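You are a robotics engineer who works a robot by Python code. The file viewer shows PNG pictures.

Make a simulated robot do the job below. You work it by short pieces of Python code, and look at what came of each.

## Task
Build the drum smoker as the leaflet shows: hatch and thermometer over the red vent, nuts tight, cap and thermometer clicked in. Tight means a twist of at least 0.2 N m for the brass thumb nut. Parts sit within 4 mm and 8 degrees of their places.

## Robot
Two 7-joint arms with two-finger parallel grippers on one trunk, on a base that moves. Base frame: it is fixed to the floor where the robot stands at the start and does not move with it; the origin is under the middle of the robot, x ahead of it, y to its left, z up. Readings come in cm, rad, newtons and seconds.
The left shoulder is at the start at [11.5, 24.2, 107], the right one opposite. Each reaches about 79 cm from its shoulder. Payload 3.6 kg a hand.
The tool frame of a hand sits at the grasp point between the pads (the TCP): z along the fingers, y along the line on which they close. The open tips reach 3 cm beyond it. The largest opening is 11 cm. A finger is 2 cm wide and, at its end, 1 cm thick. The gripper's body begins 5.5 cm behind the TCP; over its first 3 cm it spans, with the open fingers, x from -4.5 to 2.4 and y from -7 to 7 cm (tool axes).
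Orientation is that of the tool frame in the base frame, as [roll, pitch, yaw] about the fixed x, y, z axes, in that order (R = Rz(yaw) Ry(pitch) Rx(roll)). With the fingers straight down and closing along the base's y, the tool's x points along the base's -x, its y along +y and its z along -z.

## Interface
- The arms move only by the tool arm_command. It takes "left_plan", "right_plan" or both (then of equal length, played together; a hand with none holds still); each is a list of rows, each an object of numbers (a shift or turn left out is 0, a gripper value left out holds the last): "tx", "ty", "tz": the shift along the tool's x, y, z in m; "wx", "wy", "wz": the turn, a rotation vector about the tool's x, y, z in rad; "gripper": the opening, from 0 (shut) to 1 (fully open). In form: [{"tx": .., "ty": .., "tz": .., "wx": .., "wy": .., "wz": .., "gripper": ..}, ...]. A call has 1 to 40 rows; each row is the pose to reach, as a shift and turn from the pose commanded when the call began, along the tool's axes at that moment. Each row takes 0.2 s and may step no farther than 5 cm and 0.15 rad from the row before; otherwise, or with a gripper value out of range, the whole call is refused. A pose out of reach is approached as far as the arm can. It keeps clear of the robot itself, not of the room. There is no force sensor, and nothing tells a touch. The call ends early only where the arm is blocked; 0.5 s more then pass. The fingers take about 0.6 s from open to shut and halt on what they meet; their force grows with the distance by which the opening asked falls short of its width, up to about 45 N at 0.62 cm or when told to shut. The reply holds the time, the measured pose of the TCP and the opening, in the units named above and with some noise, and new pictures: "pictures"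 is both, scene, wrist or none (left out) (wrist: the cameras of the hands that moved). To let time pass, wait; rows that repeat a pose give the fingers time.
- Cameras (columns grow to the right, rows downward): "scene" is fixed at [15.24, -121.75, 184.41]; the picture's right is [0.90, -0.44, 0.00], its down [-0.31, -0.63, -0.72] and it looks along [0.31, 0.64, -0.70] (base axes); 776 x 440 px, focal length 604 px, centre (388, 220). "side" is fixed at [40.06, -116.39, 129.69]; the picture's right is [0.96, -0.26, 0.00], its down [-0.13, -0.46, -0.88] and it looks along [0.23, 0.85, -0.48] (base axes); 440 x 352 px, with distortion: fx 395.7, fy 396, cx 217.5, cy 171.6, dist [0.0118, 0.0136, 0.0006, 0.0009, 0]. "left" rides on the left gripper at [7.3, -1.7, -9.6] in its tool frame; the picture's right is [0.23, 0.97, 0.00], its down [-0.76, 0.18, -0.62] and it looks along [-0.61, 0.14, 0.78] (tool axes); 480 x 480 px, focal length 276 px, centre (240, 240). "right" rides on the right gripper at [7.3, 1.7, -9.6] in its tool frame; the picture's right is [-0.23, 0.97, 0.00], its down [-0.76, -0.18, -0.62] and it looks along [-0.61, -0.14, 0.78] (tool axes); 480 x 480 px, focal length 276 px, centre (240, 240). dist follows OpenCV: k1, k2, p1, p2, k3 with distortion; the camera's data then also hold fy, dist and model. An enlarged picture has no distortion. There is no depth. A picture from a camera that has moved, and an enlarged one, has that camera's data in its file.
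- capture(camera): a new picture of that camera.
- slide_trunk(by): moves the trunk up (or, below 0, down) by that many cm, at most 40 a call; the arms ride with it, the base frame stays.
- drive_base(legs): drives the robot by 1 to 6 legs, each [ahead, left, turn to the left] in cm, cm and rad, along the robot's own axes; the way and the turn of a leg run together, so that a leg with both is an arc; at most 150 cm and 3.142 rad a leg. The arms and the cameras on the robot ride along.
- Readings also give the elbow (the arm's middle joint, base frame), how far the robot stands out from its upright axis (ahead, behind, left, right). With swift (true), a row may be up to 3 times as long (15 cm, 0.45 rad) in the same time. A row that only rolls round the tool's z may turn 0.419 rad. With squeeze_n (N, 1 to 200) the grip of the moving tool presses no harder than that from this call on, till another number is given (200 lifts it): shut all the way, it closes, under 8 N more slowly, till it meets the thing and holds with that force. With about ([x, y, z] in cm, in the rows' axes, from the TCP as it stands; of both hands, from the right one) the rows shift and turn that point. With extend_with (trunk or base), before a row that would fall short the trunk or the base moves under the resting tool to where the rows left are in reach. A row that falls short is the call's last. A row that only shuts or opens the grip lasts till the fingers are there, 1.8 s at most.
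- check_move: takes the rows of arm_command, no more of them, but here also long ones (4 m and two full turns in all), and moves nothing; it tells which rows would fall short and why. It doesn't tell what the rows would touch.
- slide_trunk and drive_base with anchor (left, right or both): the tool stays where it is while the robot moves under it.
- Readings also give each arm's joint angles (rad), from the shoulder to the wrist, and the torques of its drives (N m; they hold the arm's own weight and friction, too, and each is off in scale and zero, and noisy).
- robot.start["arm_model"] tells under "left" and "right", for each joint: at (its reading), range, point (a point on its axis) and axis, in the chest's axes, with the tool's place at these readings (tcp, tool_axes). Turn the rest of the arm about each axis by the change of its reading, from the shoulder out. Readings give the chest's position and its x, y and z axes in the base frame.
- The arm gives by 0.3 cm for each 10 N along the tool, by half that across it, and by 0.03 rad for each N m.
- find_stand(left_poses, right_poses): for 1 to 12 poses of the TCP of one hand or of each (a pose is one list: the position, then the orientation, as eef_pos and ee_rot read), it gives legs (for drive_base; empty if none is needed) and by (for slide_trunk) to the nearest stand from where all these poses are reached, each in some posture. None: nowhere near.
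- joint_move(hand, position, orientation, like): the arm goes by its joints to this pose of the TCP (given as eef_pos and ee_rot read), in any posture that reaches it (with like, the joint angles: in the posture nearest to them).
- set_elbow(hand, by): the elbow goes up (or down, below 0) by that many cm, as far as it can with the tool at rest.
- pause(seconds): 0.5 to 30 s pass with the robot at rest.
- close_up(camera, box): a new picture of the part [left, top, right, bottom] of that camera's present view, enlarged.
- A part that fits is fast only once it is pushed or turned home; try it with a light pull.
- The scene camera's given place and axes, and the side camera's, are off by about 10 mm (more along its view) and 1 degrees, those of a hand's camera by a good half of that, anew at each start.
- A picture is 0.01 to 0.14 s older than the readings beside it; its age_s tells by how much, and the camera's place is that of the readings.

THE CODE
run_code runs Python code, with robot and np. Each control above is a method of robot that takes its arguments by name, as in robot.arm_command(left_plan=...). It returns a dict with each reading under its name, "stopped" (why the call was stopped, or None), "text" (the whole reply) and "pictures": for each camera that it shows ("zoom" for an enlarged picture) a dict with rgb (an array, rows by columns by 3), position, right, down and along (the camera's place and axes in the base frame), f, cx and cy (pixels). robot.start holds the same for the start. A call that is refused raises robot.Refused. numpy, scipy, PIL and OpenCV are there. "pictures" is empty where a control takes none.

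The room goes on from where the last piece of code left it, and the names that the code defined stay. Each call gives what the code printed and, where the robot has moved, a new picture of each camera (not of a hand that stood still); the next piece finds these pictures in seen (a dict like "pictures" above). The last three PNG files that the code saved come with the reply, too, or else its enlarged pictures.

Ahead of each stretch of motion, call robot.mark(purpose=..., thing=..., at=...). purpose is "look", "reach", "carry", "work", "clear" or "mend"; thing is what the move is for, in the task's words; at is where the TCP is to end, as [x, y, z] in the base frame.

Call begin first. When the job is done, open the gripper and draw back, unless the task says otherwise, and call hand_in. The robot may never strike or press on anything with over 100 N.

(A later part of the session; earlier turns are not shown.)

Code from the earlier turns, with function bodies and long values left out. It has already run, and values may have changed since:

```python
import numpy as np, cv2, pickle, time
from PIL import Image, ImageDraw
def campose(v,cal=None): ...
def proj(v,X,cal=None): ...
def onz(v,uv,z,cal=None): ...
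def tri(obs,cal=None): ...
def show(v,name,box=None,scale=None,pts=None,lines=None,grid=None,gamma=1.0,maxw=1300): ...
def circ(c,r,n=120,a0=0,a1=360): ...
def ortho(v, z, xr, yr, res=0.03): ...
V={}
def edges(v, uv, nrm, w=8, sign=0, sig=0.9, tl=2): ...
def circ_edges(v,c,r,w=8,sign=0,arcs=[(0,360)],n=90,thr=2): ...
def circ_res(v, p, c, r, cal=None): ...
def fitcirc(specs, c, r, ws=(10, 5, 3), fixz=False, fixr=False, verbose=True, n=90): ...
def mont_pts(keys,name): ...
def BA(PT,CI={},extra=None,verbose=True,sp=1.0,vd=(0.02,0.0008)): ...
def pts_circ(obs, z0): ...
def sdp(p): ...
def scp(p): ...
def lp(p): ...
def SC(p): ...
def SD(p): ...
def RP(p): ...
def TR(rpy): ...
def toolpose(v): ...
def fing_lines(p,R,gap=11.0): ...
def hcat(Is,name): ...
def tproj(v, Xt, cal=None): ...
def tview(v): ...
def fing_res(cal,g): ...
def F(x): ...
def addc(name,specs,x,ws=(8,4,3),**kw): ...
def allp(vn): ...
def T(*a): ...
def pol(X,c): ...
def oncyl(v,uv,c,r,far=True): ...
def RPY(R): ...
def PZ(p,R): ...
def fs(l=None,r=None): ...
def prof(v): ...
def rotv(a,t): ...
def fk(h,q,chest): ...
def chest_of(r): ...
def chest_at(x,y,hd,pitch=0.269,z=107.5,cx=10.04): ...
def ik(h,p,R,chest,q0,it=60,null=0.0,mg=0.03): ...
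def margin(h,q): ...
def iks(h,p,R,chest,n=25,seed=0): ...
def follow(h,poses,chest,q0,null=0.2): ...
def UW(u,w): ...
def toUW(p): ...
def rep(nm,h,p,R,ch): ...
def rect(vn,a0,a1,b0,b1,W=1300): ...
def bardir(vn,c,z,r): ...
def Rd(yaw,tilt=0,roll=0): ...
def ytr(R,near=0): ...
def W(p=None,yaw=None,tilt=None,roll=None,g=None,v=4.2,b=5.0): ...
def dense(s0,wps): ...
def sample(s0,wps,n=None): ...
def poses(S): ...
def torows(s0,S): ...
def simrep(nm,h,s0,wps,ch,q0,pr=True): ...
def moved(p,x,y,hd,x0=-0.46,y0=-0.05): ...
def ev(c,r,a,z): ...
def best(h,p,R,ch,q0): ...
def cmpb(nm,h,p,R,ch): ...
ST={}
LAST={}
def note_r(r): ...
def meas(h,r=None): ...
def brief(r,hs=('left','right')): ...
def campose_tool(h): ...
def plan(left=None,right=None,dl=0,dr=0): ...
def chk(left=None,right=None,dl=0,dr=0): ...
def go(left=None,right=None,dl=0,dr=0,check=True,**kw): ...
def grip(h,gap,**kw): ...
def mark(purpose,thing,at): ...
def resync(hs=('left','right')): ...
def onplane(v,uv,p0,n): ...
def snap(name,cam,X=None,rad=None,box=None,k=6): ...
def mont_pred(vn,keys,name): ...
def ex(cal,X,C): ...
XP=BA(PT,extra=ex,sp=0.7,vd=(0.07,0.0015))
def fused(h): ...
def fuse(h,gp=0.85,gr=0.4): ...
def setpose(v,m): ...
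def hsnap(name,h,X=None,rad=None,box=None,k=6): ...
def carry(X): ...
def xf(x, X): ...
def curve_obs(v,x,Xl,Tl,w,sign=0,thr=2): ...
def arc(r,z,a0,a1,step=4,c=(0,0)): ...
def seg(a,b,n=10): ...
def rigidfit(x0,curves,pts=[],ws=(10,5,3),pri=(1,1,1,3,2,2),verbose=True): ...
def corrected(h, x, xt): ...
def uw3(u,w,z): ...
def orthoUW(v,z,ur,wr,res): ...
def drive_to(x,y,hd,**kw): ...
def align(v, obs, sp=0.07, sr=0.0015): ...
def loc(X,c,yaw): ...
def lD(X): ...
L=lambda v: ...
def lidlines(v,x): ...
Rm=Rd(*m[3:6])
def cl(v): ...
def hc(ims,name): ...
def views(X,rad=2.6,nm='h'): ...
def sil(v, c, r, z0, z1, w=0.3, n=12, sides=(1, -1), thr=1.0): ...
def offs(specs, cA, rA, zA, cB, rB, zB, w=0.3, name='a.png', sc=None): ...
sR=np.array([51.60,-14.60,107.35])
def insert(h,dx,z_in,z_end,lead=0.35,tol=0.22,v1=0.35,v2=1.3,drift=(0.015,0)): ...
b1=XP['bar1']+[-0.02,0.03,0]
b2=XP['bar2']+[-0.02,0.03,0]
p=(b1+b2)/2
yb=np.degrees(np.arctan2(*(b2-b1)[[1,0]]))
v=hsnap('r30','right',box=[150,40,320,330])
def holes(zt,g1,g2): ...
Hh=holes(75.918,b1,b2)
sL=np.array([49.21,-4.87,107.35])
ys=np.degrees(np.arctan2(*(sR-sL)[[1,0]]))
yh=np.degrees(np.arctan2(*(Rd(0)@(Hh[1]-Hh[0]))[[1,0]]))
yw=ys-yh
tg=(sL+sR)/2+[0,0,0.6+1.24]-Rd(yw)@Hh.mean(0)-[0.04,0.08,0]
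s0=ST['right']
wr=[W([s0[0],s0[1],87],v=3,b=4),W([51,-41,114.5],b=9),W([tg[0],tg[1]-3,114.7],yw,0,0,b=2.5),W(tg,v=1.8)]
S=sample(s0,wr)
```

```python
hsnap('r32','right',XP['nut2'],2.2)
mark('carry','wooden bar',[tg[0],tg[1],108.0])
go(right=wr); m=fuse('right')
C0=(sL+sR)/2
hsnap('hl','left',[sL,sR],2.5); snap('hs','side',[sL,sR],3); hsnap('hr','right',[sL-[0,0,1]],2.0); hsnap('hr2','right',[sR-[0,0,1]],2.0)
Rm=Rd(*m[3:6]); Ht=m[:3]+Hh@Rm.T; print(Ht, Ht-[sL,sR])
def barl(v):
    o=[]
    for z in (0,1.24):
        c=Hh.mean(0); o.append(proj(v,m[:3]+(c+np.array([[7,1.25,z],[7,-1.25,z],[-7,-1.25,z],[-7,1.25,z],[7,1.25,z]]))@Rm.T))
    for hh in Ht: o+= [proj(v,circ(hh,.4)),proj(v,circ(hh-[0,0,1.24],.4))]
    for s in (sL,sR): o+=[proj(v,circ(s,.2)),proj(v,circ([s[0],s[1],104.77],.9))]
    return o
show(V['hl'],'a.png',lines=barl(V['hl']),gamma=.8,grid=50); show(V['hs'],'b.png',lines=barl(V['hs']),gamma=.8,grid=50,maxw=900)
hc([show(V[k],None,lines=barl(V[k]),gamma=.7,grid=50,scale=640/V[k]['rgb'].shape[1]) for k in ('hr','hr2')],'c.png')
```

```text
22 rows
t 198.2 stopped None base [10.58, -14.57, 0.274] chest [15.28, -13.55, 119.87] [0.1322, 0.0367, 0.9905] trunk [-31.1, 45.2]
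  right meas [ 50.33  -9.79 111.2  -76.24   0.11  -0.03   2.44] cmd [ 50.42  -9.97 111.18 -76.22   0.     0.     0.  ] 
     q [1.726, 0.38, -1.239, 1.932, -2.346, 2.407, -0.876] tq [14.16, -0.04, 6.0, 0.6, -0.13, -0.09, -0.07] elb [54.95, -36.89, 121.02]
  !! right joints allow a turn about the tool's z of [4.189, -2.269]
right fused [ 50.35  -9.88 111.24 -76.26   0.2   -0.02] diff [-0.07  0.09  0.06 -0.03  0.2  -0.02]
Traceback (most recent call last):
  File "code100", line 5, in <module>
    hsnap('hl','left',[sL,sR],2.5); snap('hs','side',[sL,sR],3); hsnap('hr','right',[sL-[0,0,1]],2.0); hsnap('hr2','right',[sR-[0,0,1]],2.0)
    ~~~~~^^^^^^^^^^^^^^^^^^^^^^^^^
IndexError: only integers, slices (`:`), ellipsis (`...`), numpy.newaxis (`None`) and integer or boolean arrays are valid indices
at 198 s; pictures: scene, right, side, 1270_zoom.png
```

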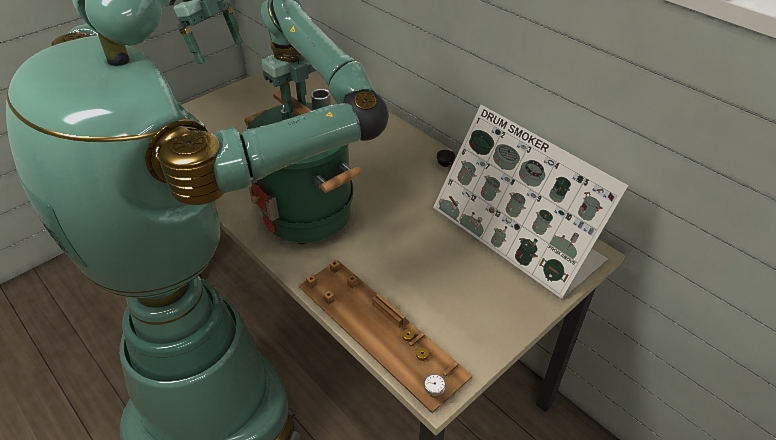

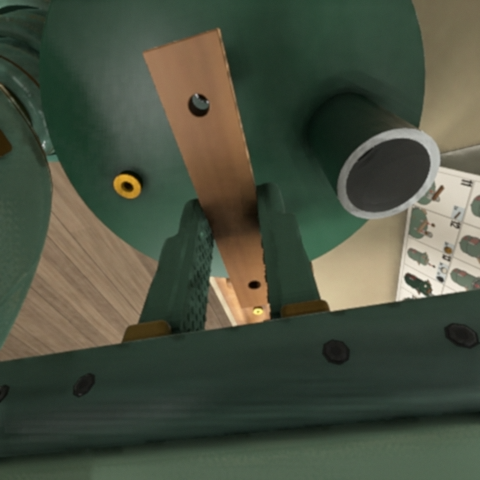

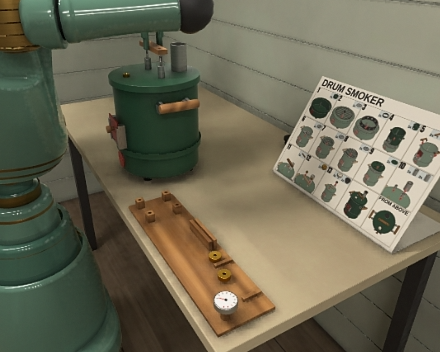

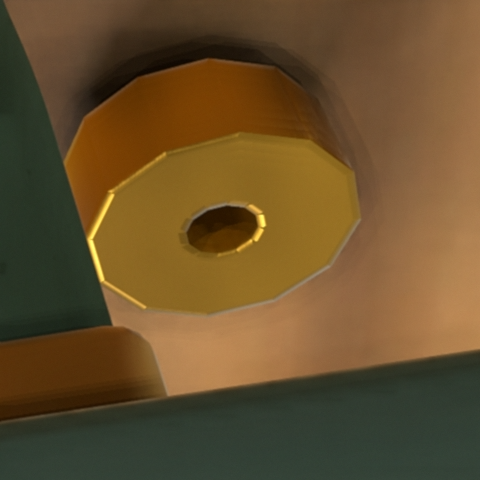

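```python
C0={'scene':(604.4,388.,220.),'side':(395.7,217.5,171.6),'left':(276.1,240.,240.),'right':(276.1,240.,240.)}
m=(m+fused('right')+fused('right'))/3
hsnap('hl','left',[sL,sR],2.5); snap('hs','side',[sL,sR],3); hsnap('hr','right',[sL+[0,0,1]],1.0); setpose(V['hr'],m)
Rm=Rd(*m[3:6]); Ht=m[:3]+Hh@Rm.T; print(Ht, Ht-[sL,sR])
def barl(v):
    o=[]
    for z in (0,1.24):
        c=Hh.mean(0); o.append(proj(v,m[:3]+(c+np.array([[7,1.25,z],[7,-1.25,z],[-7,-1.25,z],[-7,1.25,z],[7,1.25,z]]))@Rm.T))
    for hh in Ht: o+= [proj(v,circ(hh,.4)),proj(v,circ(hh-[0,0,1.24],.4))]
    for s in (sL,sR): o+=[proj(v,circ(s,.2)),proj(v,circ([s[0],s[1],104.77],.9))]
    return o
show(V['hl'],'a.png',lines=barl(V['hl']),gamma=.8,grid=50); show(V['hs'],'b.png',lines=barl(V['hs']),gamma=.8,grid=50,maxw=900)
show(V['hr'],'c.png',lines=barl(V['hr']),gamma=.7,grid=50,maxw=700)
```

```text
[[ 49.109  -4.871 109.242]
 [ 51.489 -14.588 109.266]] [[-0.101 -0.001  1.892]
 [-0.111  0.012  1.916]]
at 198 s; pictures: a.png, b.png, c.png
```

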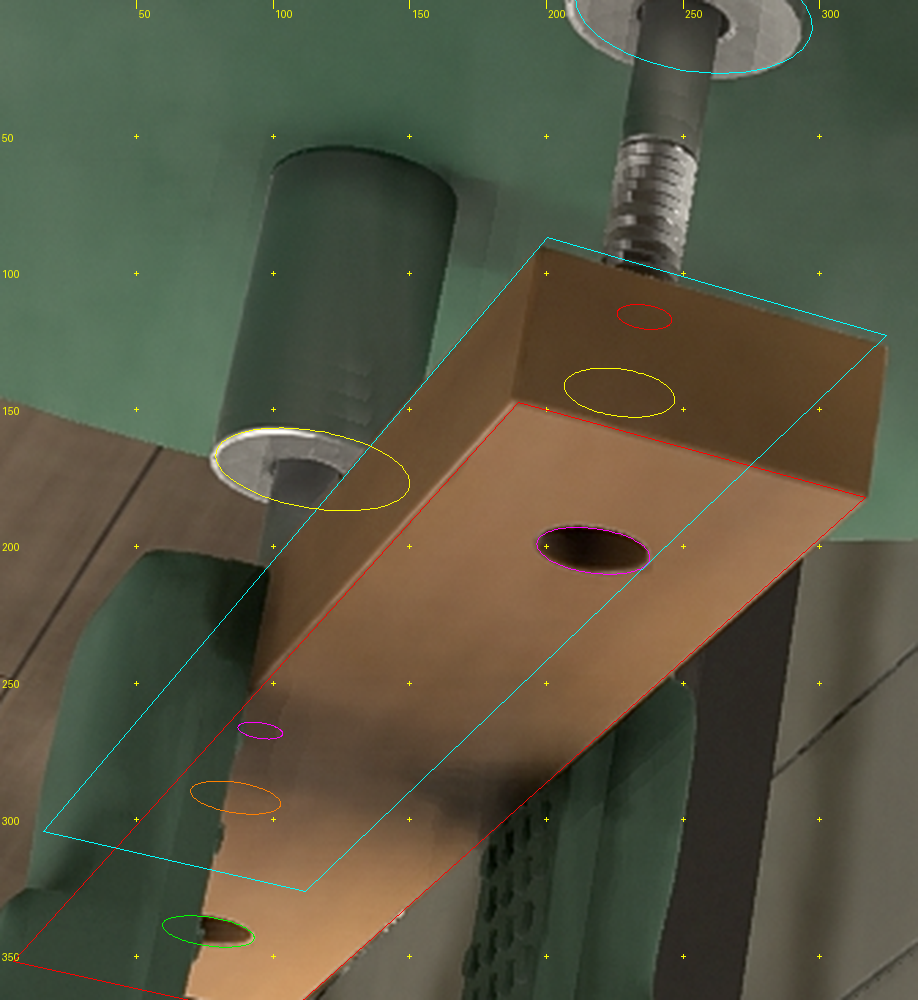

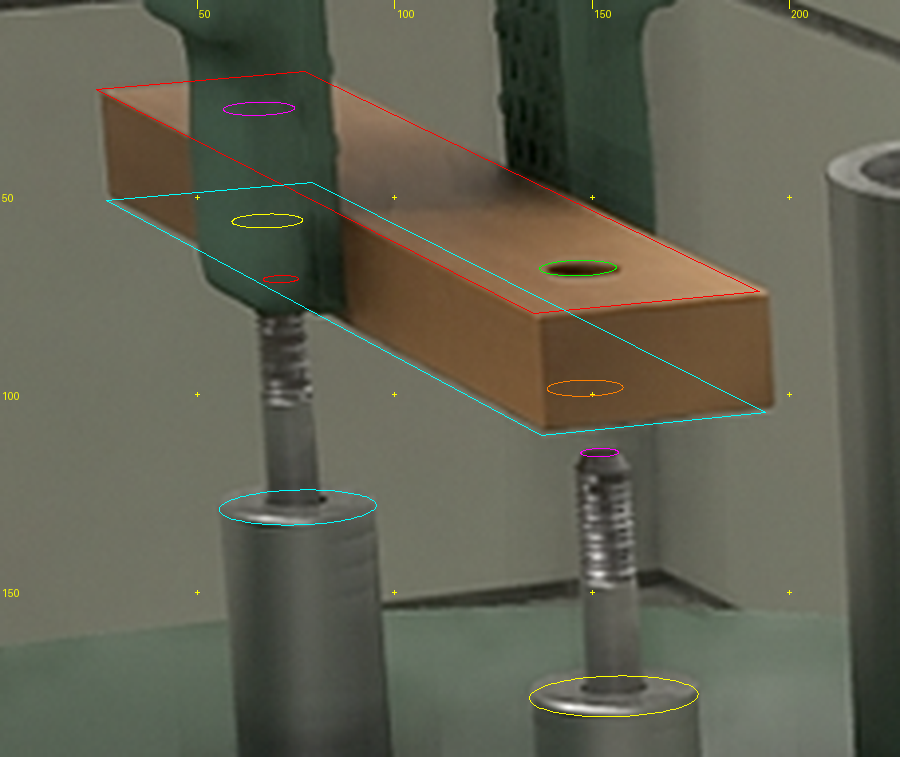

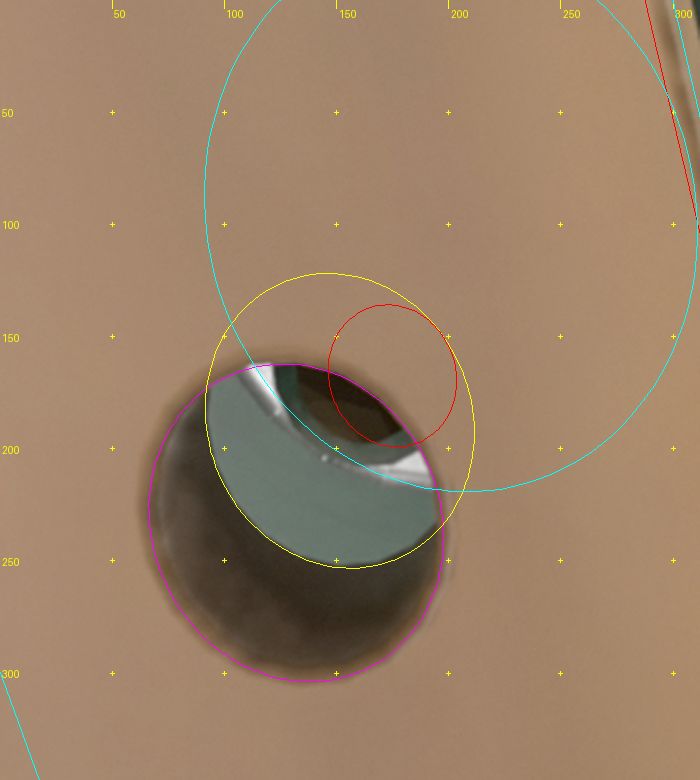

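```python
insert('right',(0.11,0.0),107.35+3.23-0.6,104.77+3.23-0.2,drift=(0.01,0))
hsnap('hl','left',[sL,sR],3.0); snap('hs','side',[sL,sR],4)
hc([show(V[k],None,gamma=.75,scale=640/V[k]['rgb'].shape[1]) for k in ('hl','hs')],'a.png')
# nut facets
def nutfit(vs,c,a0=None):
    best=None
    for a in np.arange(0,30,3.):
        sc_=0
        for v in vs:
            an=np.radians(a+30*np.arange(13)); Pv=np.array(c)+1.36*np.stack([np.cos(an),np.sin(an),0*an],1)
    return None
ims=[]
for vn,k in (('r31','nut1'),('r25','nut2'),('r32','nut2')):
    v=V[vn]; c=XP[k]; im=ortho(v,76.22,(c[0]-2,c[0]+2),(c[1]-2,c[1]+2),0.01); ims.append(Image.fromarray(im))
hc(ims,'b.png')
```

```text
4 rows
t 199.4 stopped None base [10.58, -14.57, 0.274] chest [15.25, -13.56, 119.87] [0.1319, 0.0367, 0.9906] trunk [-31.1, 45.2]
  right meas [ 50.5  -10.05 110.01 -76.12   0.11  -0.03   2.44] cmd [ 50.47  -9.9  109.98 -76.24   0.08  -0.01   0.  ] 
     q [1.698, 0.389, -1.251, 1.944, -2.358, 2.382, -0.867] tq [14.08, 0.45, 6.13, 0.29, -0.1, 0.01, -0.06] elb [55.0, -37.27, 120.2]
  !! right joints allow a turn about the tool's z of [4.189, -2.269]
entered [ 50.54 -10.02 109.91 -76.24   0.12  -0.  ] lag -0.07
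4 rows
t 200.5 stopped None base [10.58, -14.57, 0.274] chest [15.3, -13.31, 120.03] [0.1313, 0.0368, 0.9907] trunk [-31.1, 45.2]
  right meas [ 50.56  -9.87 108.18 -76.18   0.74   0.03   2.44] cmd [ 50.49  -9.9  107.8  -76.24   0.08  -0.01   0.  ] 
     q [1.665, 0.387, -1.279, 1.955, -2.379, 2.353, -0.846] tq [11.78, 0.03, 4.27, 0.45, -0.4, -0.31, 0.05] elb [54.97, -36.94, 119.55]
  !! right joints allow a turn about the tool's z of [4.189, -2.443]
seated [ 50.49  -9.88 108.09 -76.21   0.75   0.03] lag 0.29
at 200 s; pictures: scene, right, side, a.png, b.png
```

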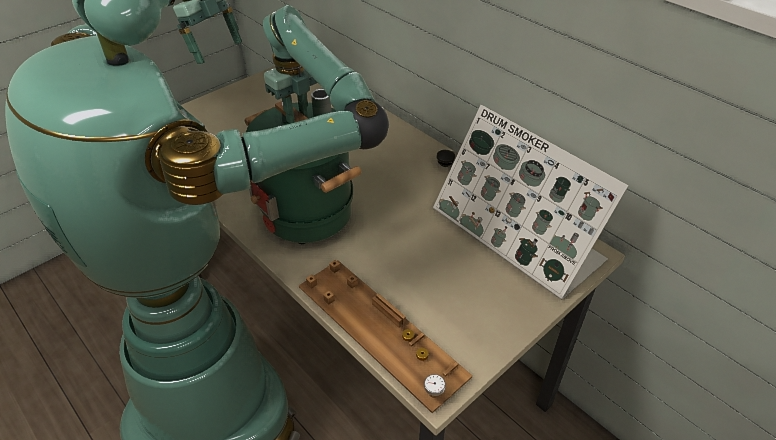

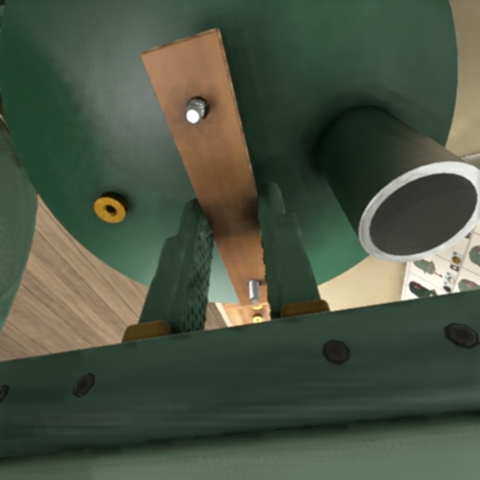

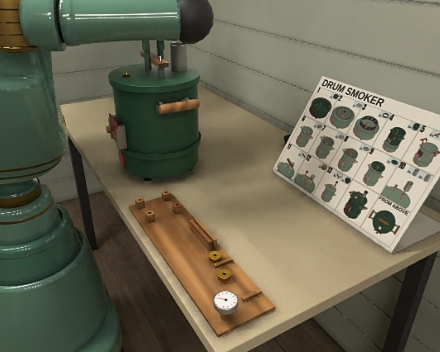

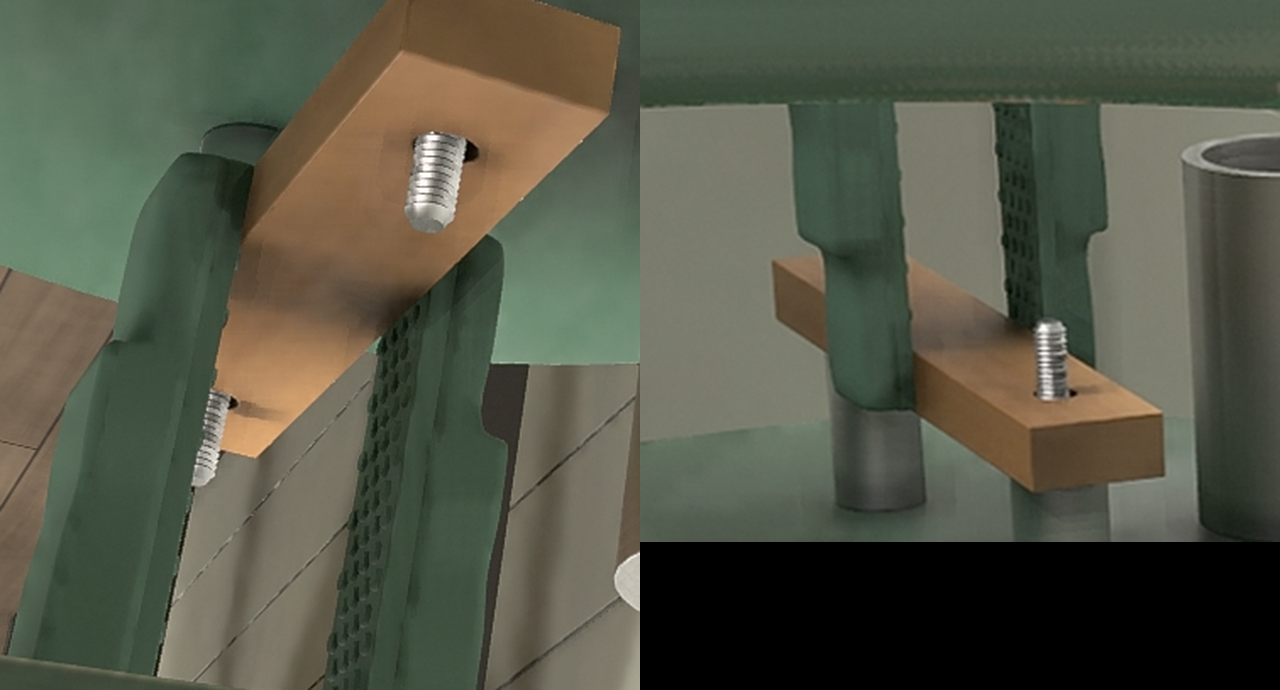

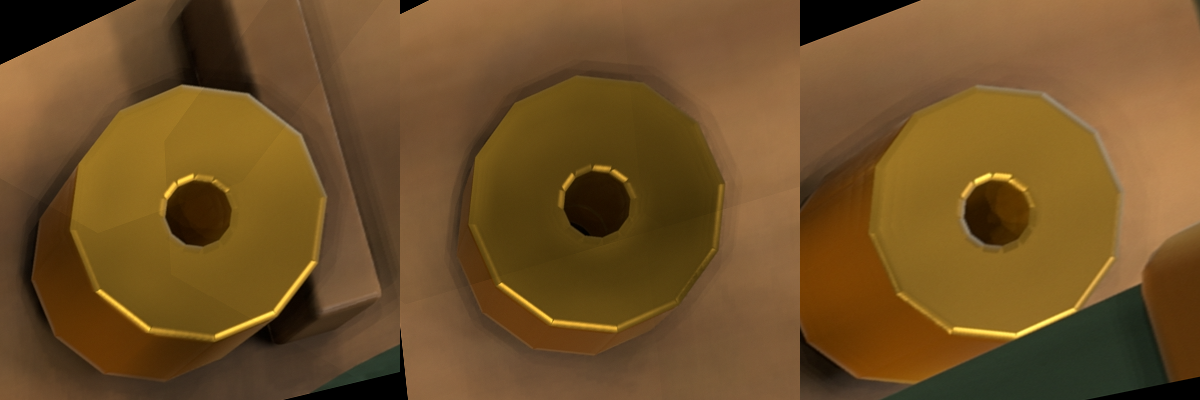

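```python
def fingers(p,yaw,g,z,th=1.0):
    R=Rd(yaw); return [np.array([p[0],p[1],z])+np.array([[x,s*y,0] for x,y in [(1,g/2),(1,g/2+th),(-1,g/2+th),(-1,g/2),(1,g/2)]])@R.T for s in (1,-1)]
n1=XP['nut1']+[-0.04,0.02,0]; n2=XP['nut2']+[-0.04,0.02,0]
L3=fingers(n1,-68.6,3.7,75.35)+fingers(n2,-66.8,3.7,75.35)+fingers(n1,-68.6,3.7,76.7)
v=V['sc22']; show(v,'a.png',box=[230,30,560,360],lines=[proj(v,l) for l in L3],maxw=800)
v=V['r21'] if False else V['sd19']; show(v,'b.png',box=[230,20,520,320],lines=[proj(v,l) for l in L3],maxw=800)
v=V['leaf2']; show(v,'c.png',box=[130,220,640,520])
X,e=tri([(V['sc22'],(295,107)),(V['sd19'],(295,93))]); print(onz(V['sc22'],np.array([(295,107),(309,95),(334,80),(368,220),(444,150)]),74.68)-n1)
```

```text
[[-0.445  3.312 -1.543]
 [ 0.269  3.557 -1.543]
 [ 1.416  3.739 -1.543]
 [-0.399 -2.25  -1.543]
 [ 3.528 -0.841 -1.543]]
at 200 s; pictures: a.png, b.png, c.png
```

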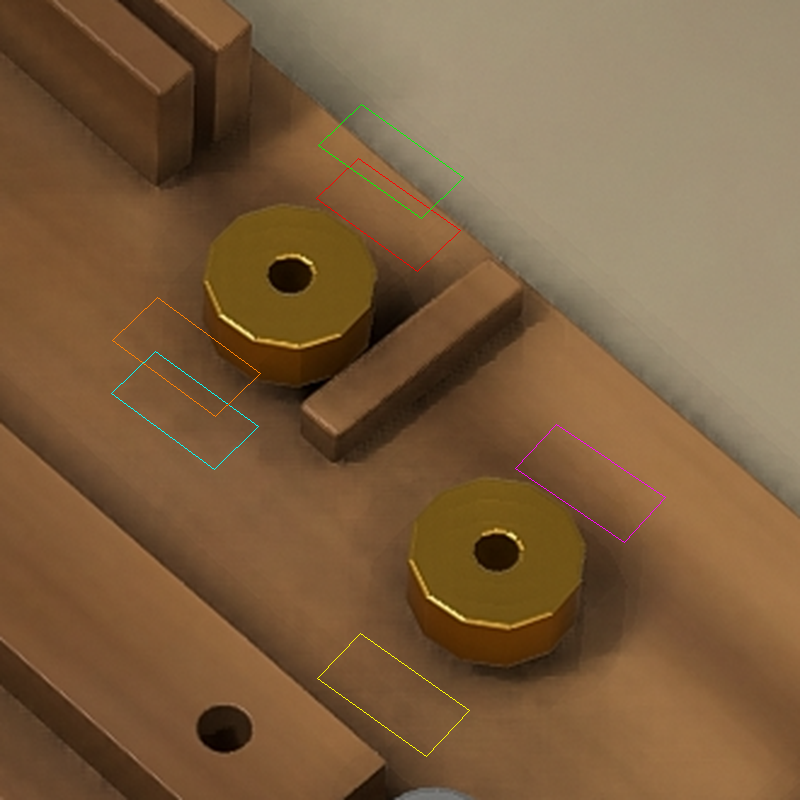

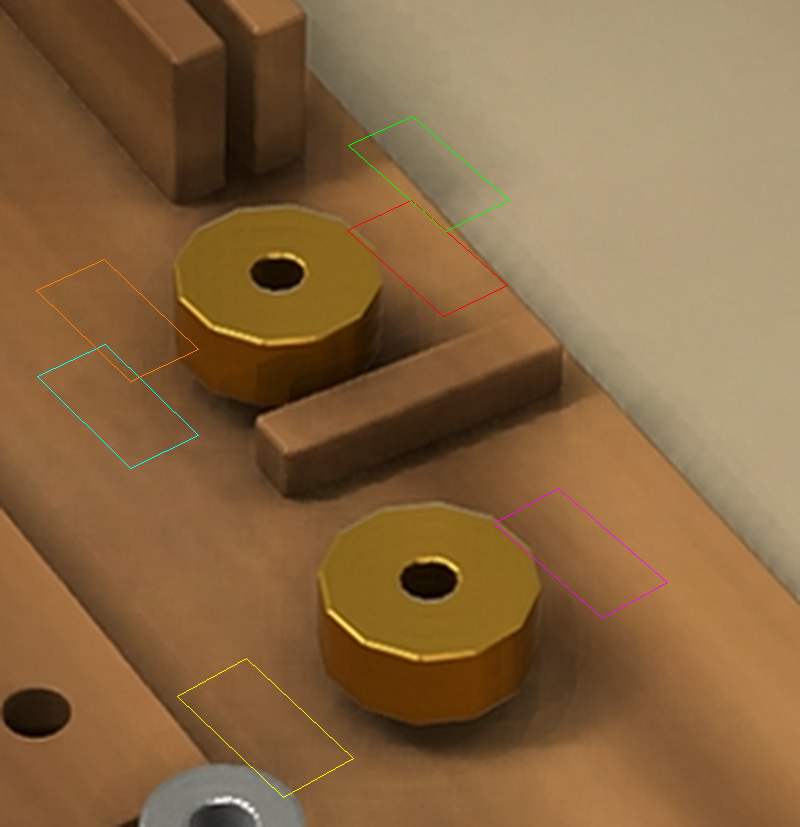

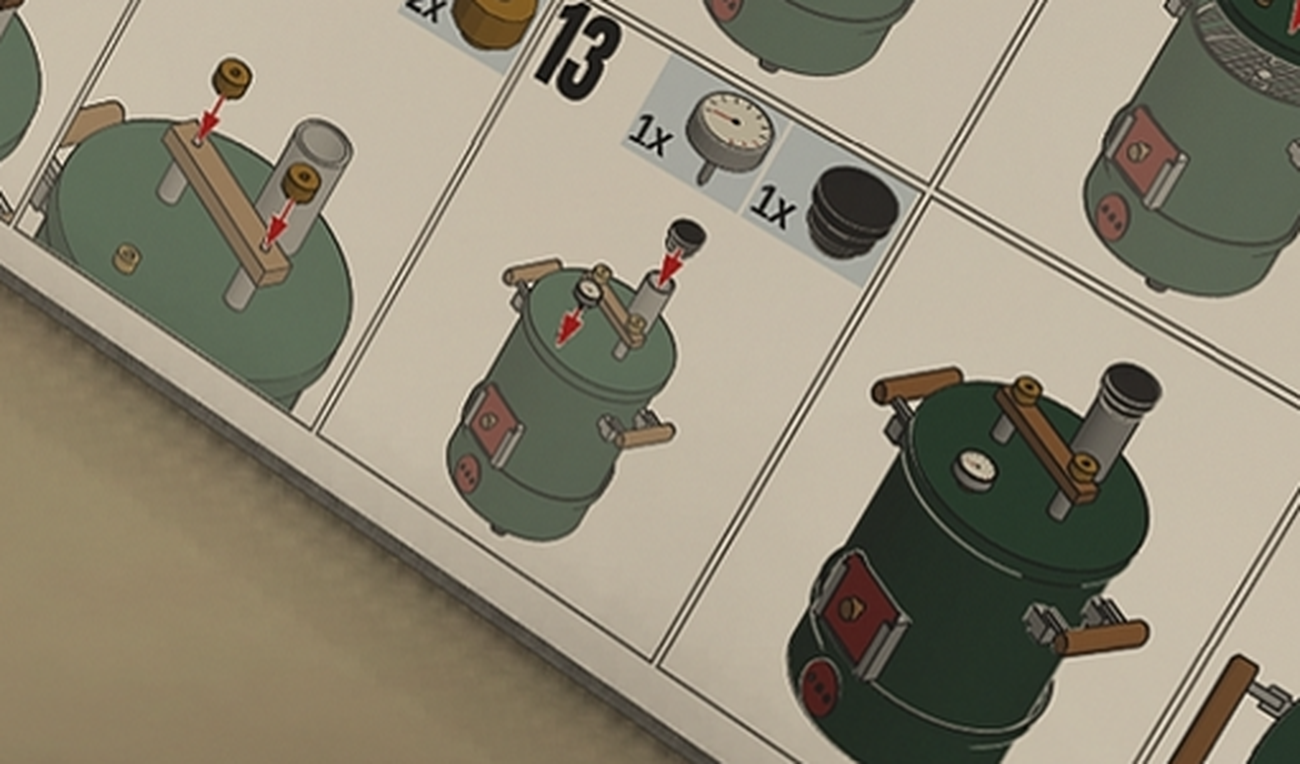

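```python
s0=ST['right'].copy(); s0[6]=3.7
tg=[n1[0]+0.04,n1[1]+0.05,78.37]
wr=[W([s0[0],s0[1],114.0],v=3,b=2.5),W([53,-38,111.5],b=9),W([tg[0],tg[1],87],-68.6,0,0,b=4),W(tg,v=2.0)]
S=sample(s0,wr); print(np.round(S[:10,[0,1,2]],1).tolist())
mark('clear','wooden bar',[s0[0],s0[1],114.0])
grip('right',3.7)
mark('reach','brass thumb nut',tg)
go(right=wr); m=fuse('right')
v=hsnap('r33','right',n1-[0,0,.5],2.6)
c,O=fitcirc([(v,None,0)],n1,1.27,ws=(24,10,5),fixz=True,fixr=True); print('tool',Rd(*v['tool'][3:6]).T@(c[:3]-v['tool'][:3]))
show(v,'a.png',lines=[proj(v,circ(c[:3],1.27)),proj(v,circ(c[:3],0.33))],grid=100,maxw=700)
hsnap('l17','left',[sL,sR],4.0); snap('sd21','side',[sL,sR],5); snap('sc23','scene',[sL-[0,0,2],sR-[0,0,2]],5)
def barw(v,zb=104.77):
    c=(sL+sR)/2; R=Rd(ys); o=[]
    for z in (zb,zb+1.2): o.append(proj(v,np.array([c[0],c[1],z])+np.array([[7,1.28,0],[7,-1.28,0],[-7,-1.28,0],[-7,1.28,0],[7,1.28,0]])@R.T))
    return o+[proj(v,circ(s,.2)) for s in (sL,sR)]
show(V['l17'],'b.png',lines=barw(V['l17']),gamma=.8,maxw=800)
hc([show(V[k],None,lines=barw(V[k]),gamma=.75,scale=640/V[k]['rgb'].shape[1]) for k in ('sd21','sc23')],'c.png')
```

```text
[[50.5, -9.9, 108.4], [50.5, -9.9, 109.9], [50.5, -10.0, 112.4], [50.7, -12.2, 113.8], [51.0, -15.5, 113.5], [51.3, -19.5, 113.1], [51.7, -23.5, 112.8], [52.1, -27.6, 112.4], [52.4, -31.6, 111.9], [52.8, -35.5, 110.7]]
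t 201.1 stopped None base [10.58, -14.57, 0.274] chest [15.35, -13.33, 120.02] [0.1318, 0.0366, 0.9906] trunk [-31.1, 45.2]
  right meas [ 50.46  -9.85 107.69 -76.18   0.17  -0.03   3.66] cmd [ 50.49  -9.9  107.8  -76.24   0.08  -0.01   3.7 ] 
     q [1.651, 0.394, -1.274, 1.962, -2.382, 2.342, -0.841] tq [13.99, 0.14, 5.96, 1.05, -0.1, -0.16, -0.06] elb [54.95, -37.25, 118.75]
  !! right joints allow a turn about the tool's z of [4.189, -2.443]
23 rows
t 206.2 stopped None base [10.58, -14.57, 0.274] chest [15.41, -13.43, 119.74] [0.1339, 0.037, 0.9903] trunk [-31.1, 45.2]
  right meas [ 55.56 -55.9   78.26 -68.5   -0.06  -0.09   3.66] cmd [ 55.48 -55.88  78.37 -68.6    0.     0.     3.7 ] 
     q [1.107, 1.506, -1.689, 1.728, -2.025, 1.014, -1.655] tq [5.89, 7.08, 4.4, 1.11, -0.15, -0.06, -0.02] elb [35.74, -65.06, 116.68]
  !! right joints allow a turn about the tool's z of [4.538, -1.222]
right fused [ 55.55 -55.97  78.19 -68.6   -0.01  -0.07] diff [ 0.07 -0.09 -0.18  0.   -0.01 -0.07]
circle [ 55.379 -55.878  76.223   1.27 ] [(64, 1.38)]
tool [ 0.146 -0.12   1.966]
at 206 s; pictures: scene, right, side, a.png, b.png, c.png
```

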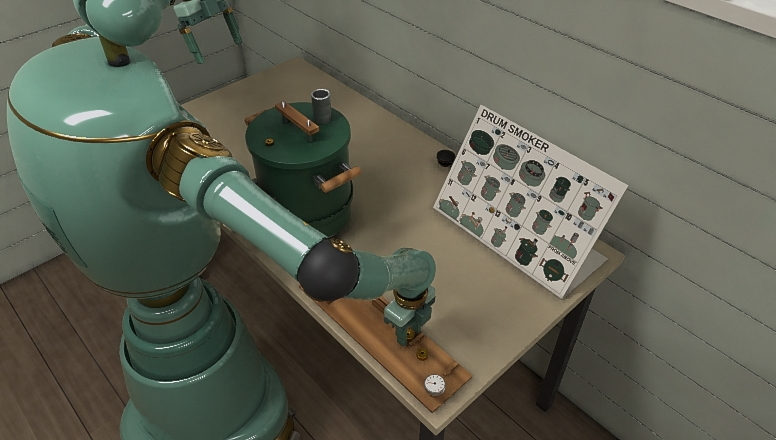

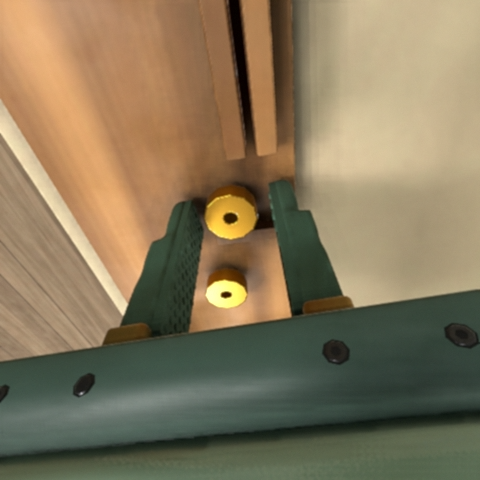

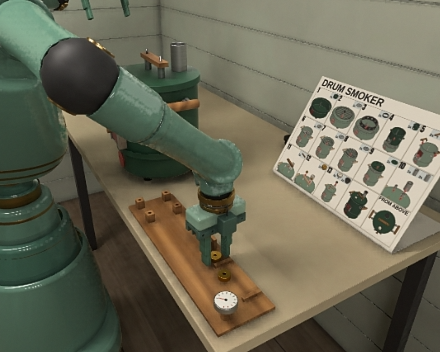

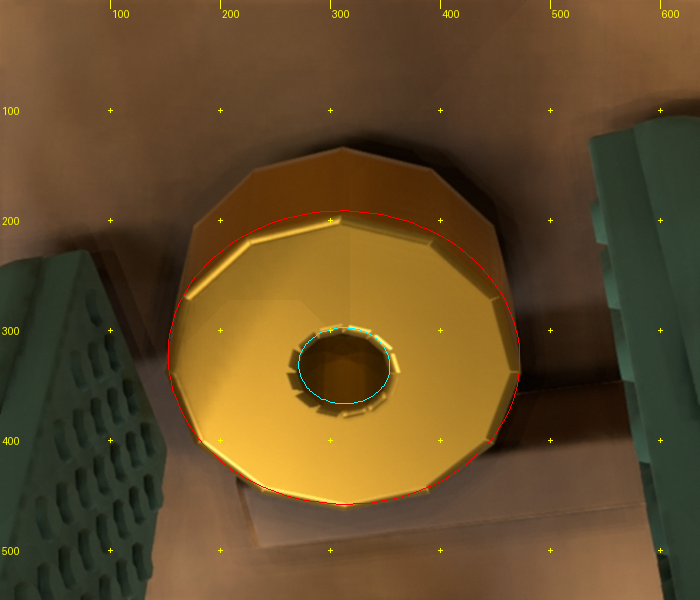

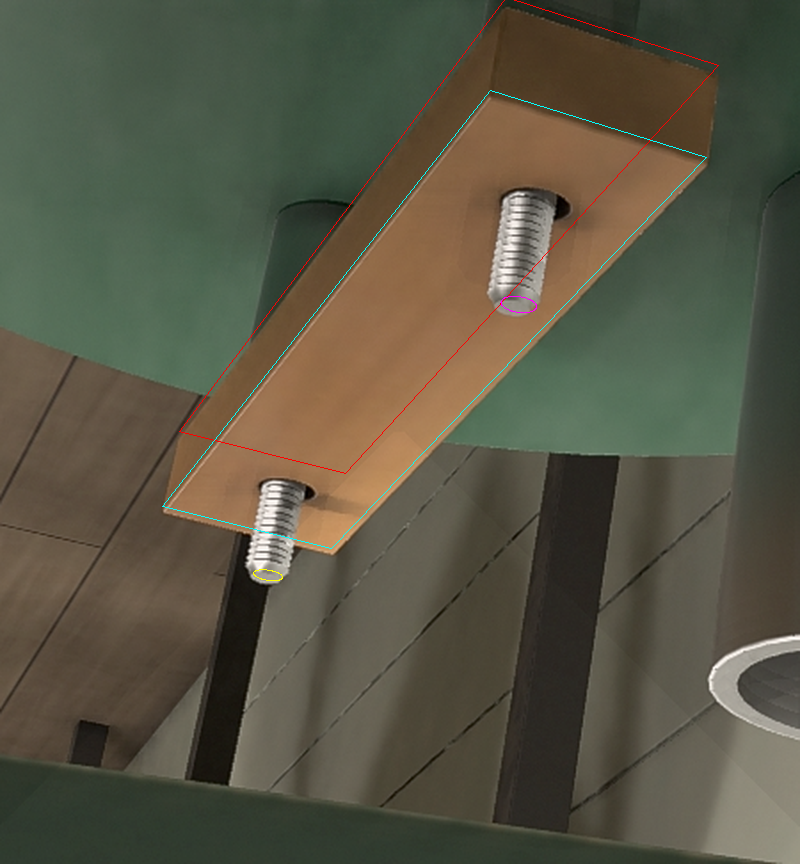

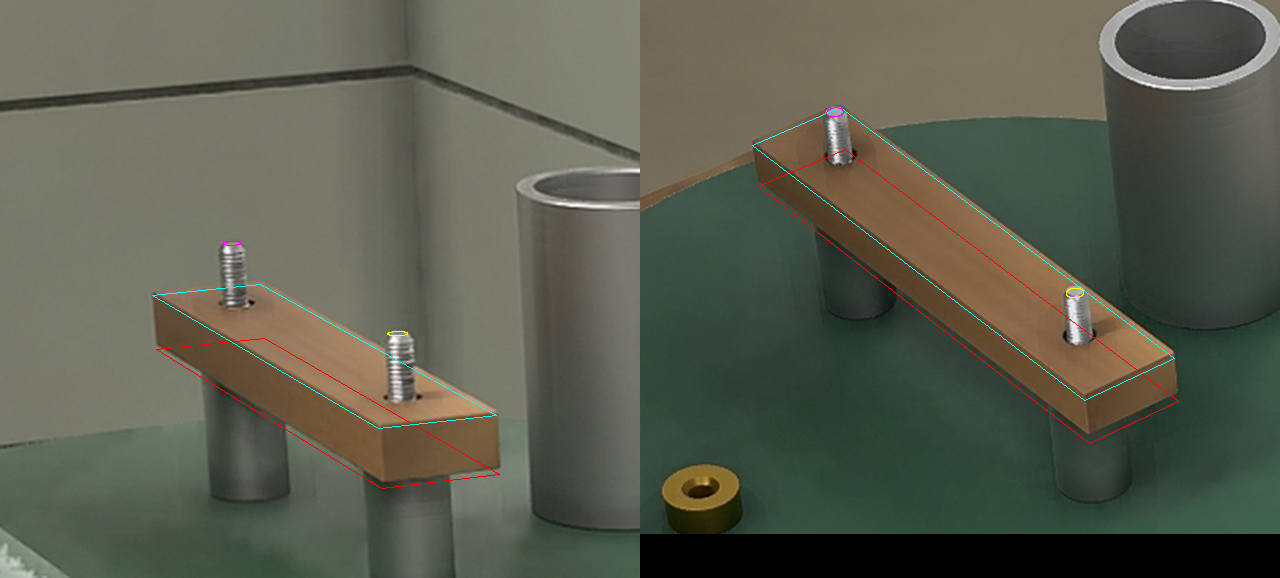

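```python
s0=ST['right'].copy(); d=Rd(*s0[3:6])@np.array([0.10,-0.12,-0.08])
s1=s0.copy(); s1[:3]+=d; s1[6]=3.2; s2=s1.copy(); s2[6]=0
go(right=np.array([s1,s2])); mg_=fused('right')
def nutin(guess,nm='nin'):
    v=hsnap(nm,'right',guess,1.9)
    c,O=fitcirc([(v,None,0)],guess,1.265,ws=(16,10,8),fixz=True,fixr=True); c2,O=fitcirc([(v,None,0)],c[:3],0.335,ws=(8,5,3),fixz=True)
    Rt=Rd(*v['tool'][3:6]); print('tool',Rt.T@(c[:3]-v['tool'][:3]),Rt.T@(c2[:3]-v['tool'][:3]))
    show(v,'a.png',lines=[proj(v,circ(c[:3],1.265)),proj(v,circ(c2[:3],c2[3]))],grid=100,maxw=700); return Rt.T@((c[:3]+c2[:3])/2-v['tool'][:3])
offn=nutin(np.array([*mg_[:2],76.22]))
y0=38
tg=sL+[0,0,0.6+1.54]-Rd(y0)@offn-[0.04,0.08,0]; print(tg)
s0=ST['right']
wr=[W([s0[0],s0[1],86],v=3,b=4),W([53,-38,113.5],-20,b=9),W([tg[0]+.4,tg[1]-3,114.3],y0,0,0,b=2.5),W(tg,v=1.8)]
ch=chest_of(LAST); qR=np.array(LAST['right_joint angles']); simrep('n','right',s0,wr,ch,qR); chk(right=wr)
```

```text
2 rows
t 206.8 stopped None base [10.58, -14.57, 0.274] chest [15.42, -13.44, 119.74] [0.134, 0.037, 0.9903] trunk [-31.1, 45.2]
  right meas [ 55.4  -55.66  78.48 -68.5   -0.06  -0.09   2.31] cmd [ 55.39 -55.91  78.3  -68.6   -0.    -0.03   0.  ] 
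     q [1.107, 1.511, -1.689, 1.738, -2.03, 1.018, -1.648] tq [6.47, 7.01, 4.8, 0.99, -0.07, 0.03, -0.13] elb [35.33, -65.04, 116.27]
  !! right joints allow a turn about the tool's z of [4.538, -1.222]
circle [ 55.377 -55.893  76.22    1.265] [(80, 2.99)]
circle [ 55.391 -55.893  76.22    0.372] [(79, 0.67)]
tool [-0.103 -0.089  2.214] [-0.108 -0.077  2.214]
[ 49.036  -4.95  111.704]
n right n 23 err 0.00 minmg [0.87 0.66 0.9  0.26 0.61 0.41 0.36] qend [ 2.1   0.26 -1.63  1.81 -1.78  1.85 -2.6 ] elb [ 53. -34. 131.]
23 rows: every row is in reach
at 207 s; pictures: scene, right, side, a.png
```

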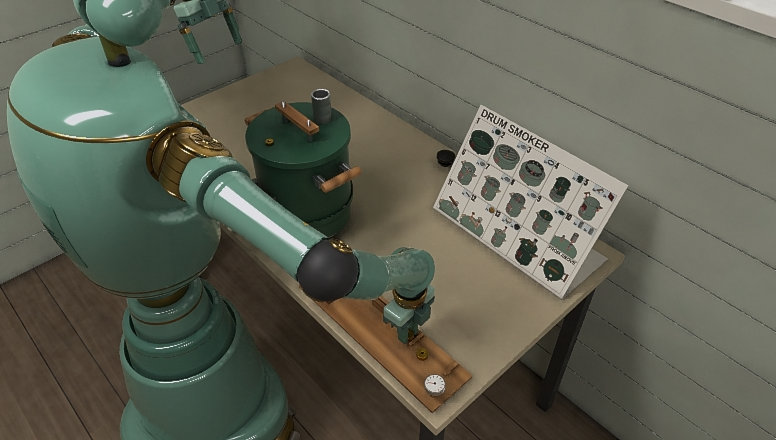

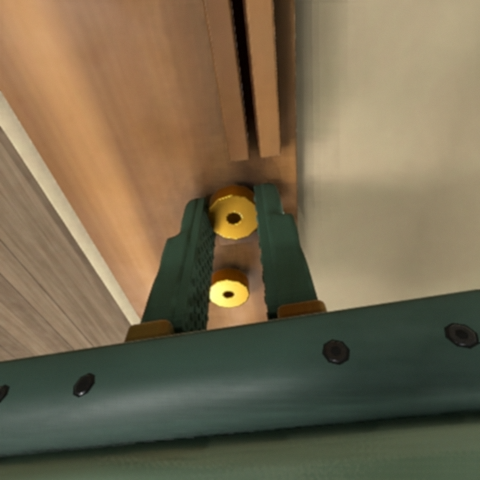

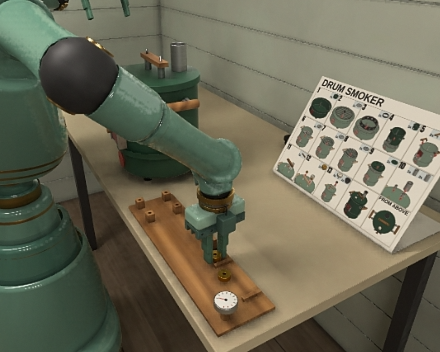

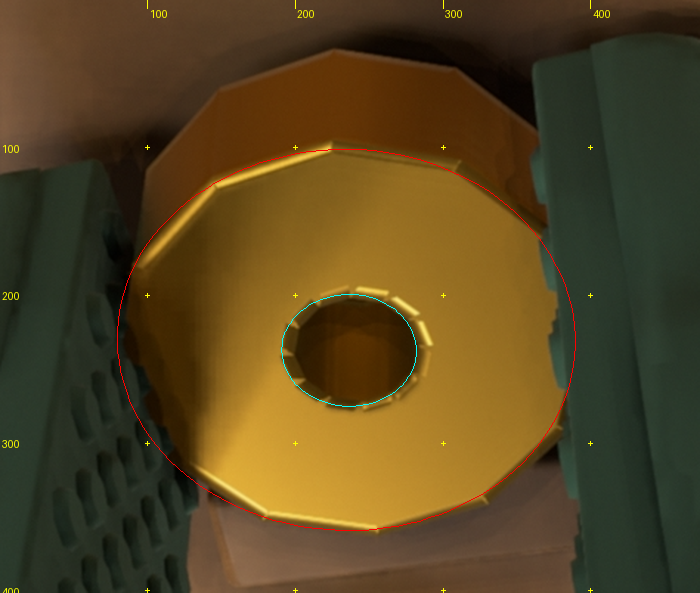

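```python
tg=np.array([49.15,-4.93,111.65]); wr[-1]=W(tg,v=1.8)
mark('carry','brass thumb nut',[tg[0],tg[1],110.6])
go(right=wr); m=fuse('right')
views(sL+[0,0,.7],2.6)
hc([show(V[k],None,gamma=.75,grid=50,scale=640/V[k]['rgb'].shape[1]) for k in ('hl','hs')],'a.png'); show(V['hr'],'b.png',gamma=.75,grid=50,maxw=700)
snap('sd22','side',n1,3); show(V['sd22'],'c.png',maxw=500)
```

```text
23 rows
t 211.7 stopped None base [10.58, -14.57, 0.274] chest [15.35, -13.58, 120.09] [0.1306, 0.0364, 0.9908] trunk [-31.1, 45.2]
  right meas [ 49.05  -4.76 111.86  38.02   0.23  -0.02   2.32] cmd [ 49.15  -4.93 111.65  38.     0.     0.     0.  ] 
     q [1.833, 0.241, -1.353, 1.806, -2.189, 2.229, -2.731] tq [13.96, 0.81, 6.44, 0.15, -0.14, -0.02, -0.06] elb [54.62, -32.47, 124.21]
  !! right joints allow a turn about the tool's z of [6.109, -0.349]
right fused [ 49.07  -4.83 111.81  38.04   0.2   -0.04] diff [-0.08  0.1   0.16  0.04  0.2  -0.04]
at 212 s; pictures: scene, right, side, a.png, b.png, c.png
```

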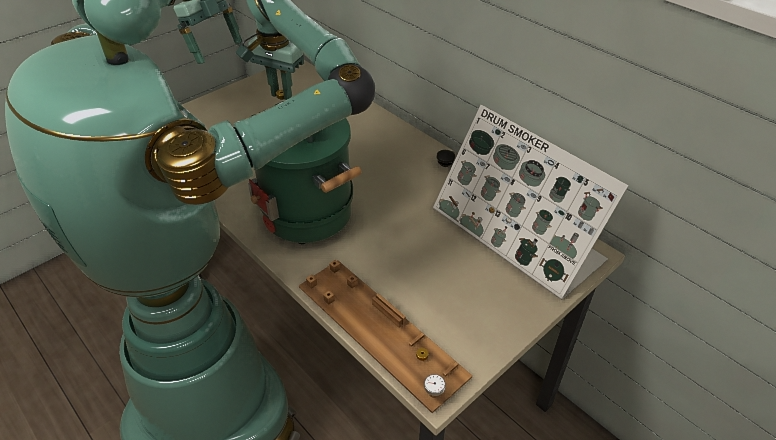

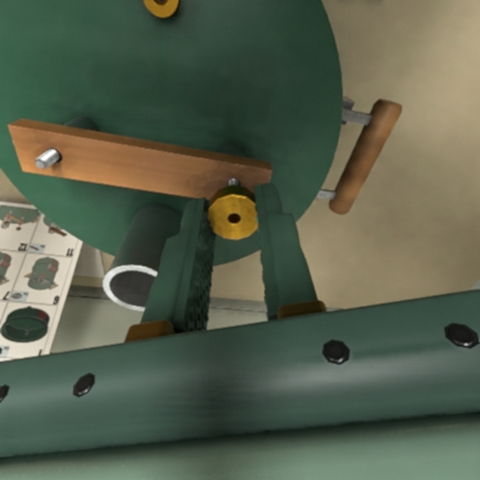

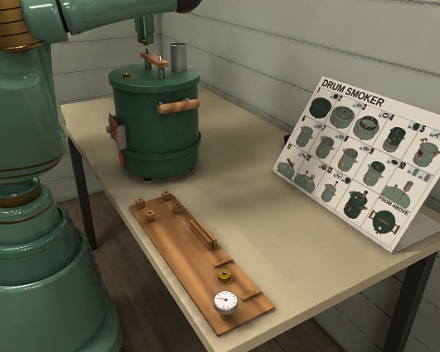

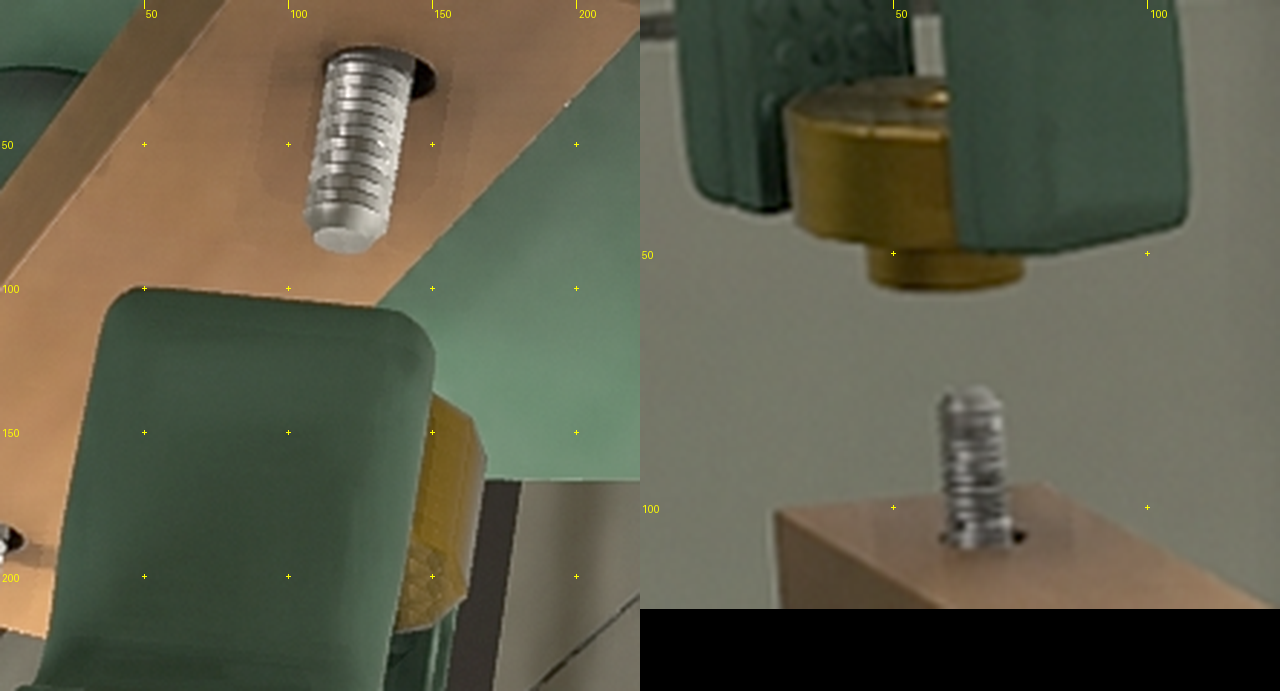

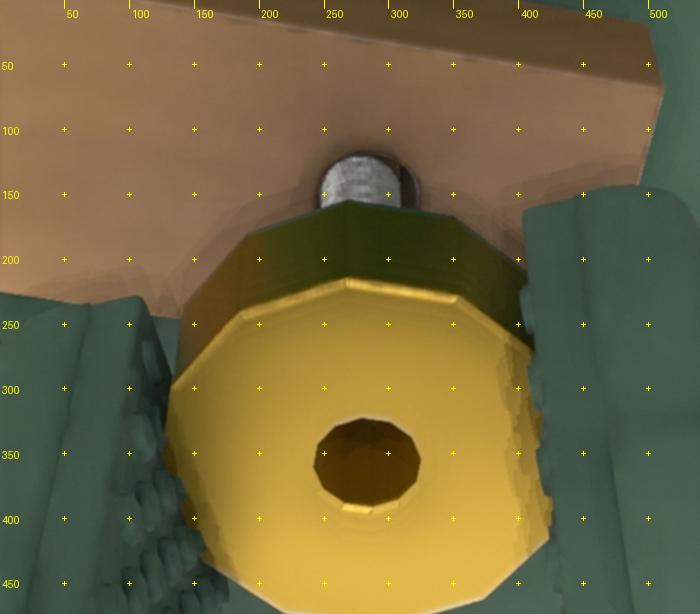

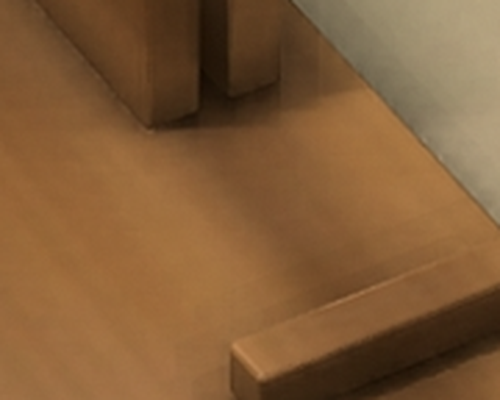

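```python
vs=V['hs']; k=640/vs['rgb'].shape[1]
def sidept(v,uv,c): 
    P,_=campose(v); n=np.array([c[0]-P[0],c[1]-P[1],0]); return onplane(v,uv,c,n/np.linalg.norm(n))
for nm,uv in [('stud top',(970,390)),('stud base',(979,540)),('boss bottom',(947,277)),('nut top',(935,100))]:
    print(nm,sidept(vs,((uv[0]-640)/k,uv[1]/k),sL))
m=(fused('right')+fused('right')+fused('right'))/3; v=V['hr']; setpose(v,m); print(m)
for zt in (109.6,109.7,109.8):
    g=onz(v,np.array([283*v['rgb'].shape[1]/700*700/v['rgb'].shape[1]*1.0,357.]),zt)
    c2,O=fitcirc([(v,None,0)],g,0.335,ws=(8,5,3),fixz=True,verbose=False); print(zt,c2,Rd(*m[3:6]).T@(c2[:3]-m[:3]))
g=onz(v,np.array([278.,150.]),106.0)
c3,O=fitcirc([(v,[(130,320)],0)],g,0.3,ws=(6,4,3),fixz=True,fixr=True); 
show(v,'a.png',box=[200,80,360,240],lines=[proj(v,circ(c3[:3],.3))],pts=O[0][1],maxw=600)
g=onz(v,proj(v,sR)*0+1,107.35) if False else None
hsnap('hr2','right',sR,0.9); setpose(V['hr2'],m); c4,O=fitcirc([(V['hr2'],None,0)],sR,0.2,ws=(14,8,4),fixz=True); show(V['hr2'],'b.png',lines=[proj(V['hr2'],circ(c4[:3],c4[3]))],maxw=400)
```

```text
stud top [ 49.204  -4.869 107.347]
stud base [ 49.184  -4.868 106.037]
boss bottom [ 49.077  -4.859 108.327]
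nut top [ 49.089  -4.86  109.84 ]
[ 49.07   -4.829 111.811  38.04    0.195  -0.039]
109.6 [ 49.189  -4.785 109.6     0.331] [-0.113 -0.037  2.212]
109.7 [ 49.126  -4.812 109.7     0.328] [-0.047 -0.02   2.111]
109.8 [ 49.063  -4.839 109.8     0.325] [ 0.018 -0.003  2.011]
circle [ 49.193  -4.856 106.      0.3  ] [(48, 0.12)]
circle [ 51.592 -14.539 107.35    0.199] [(90, 0.09)]
at 212 s; pictures: a.png, b.png
```

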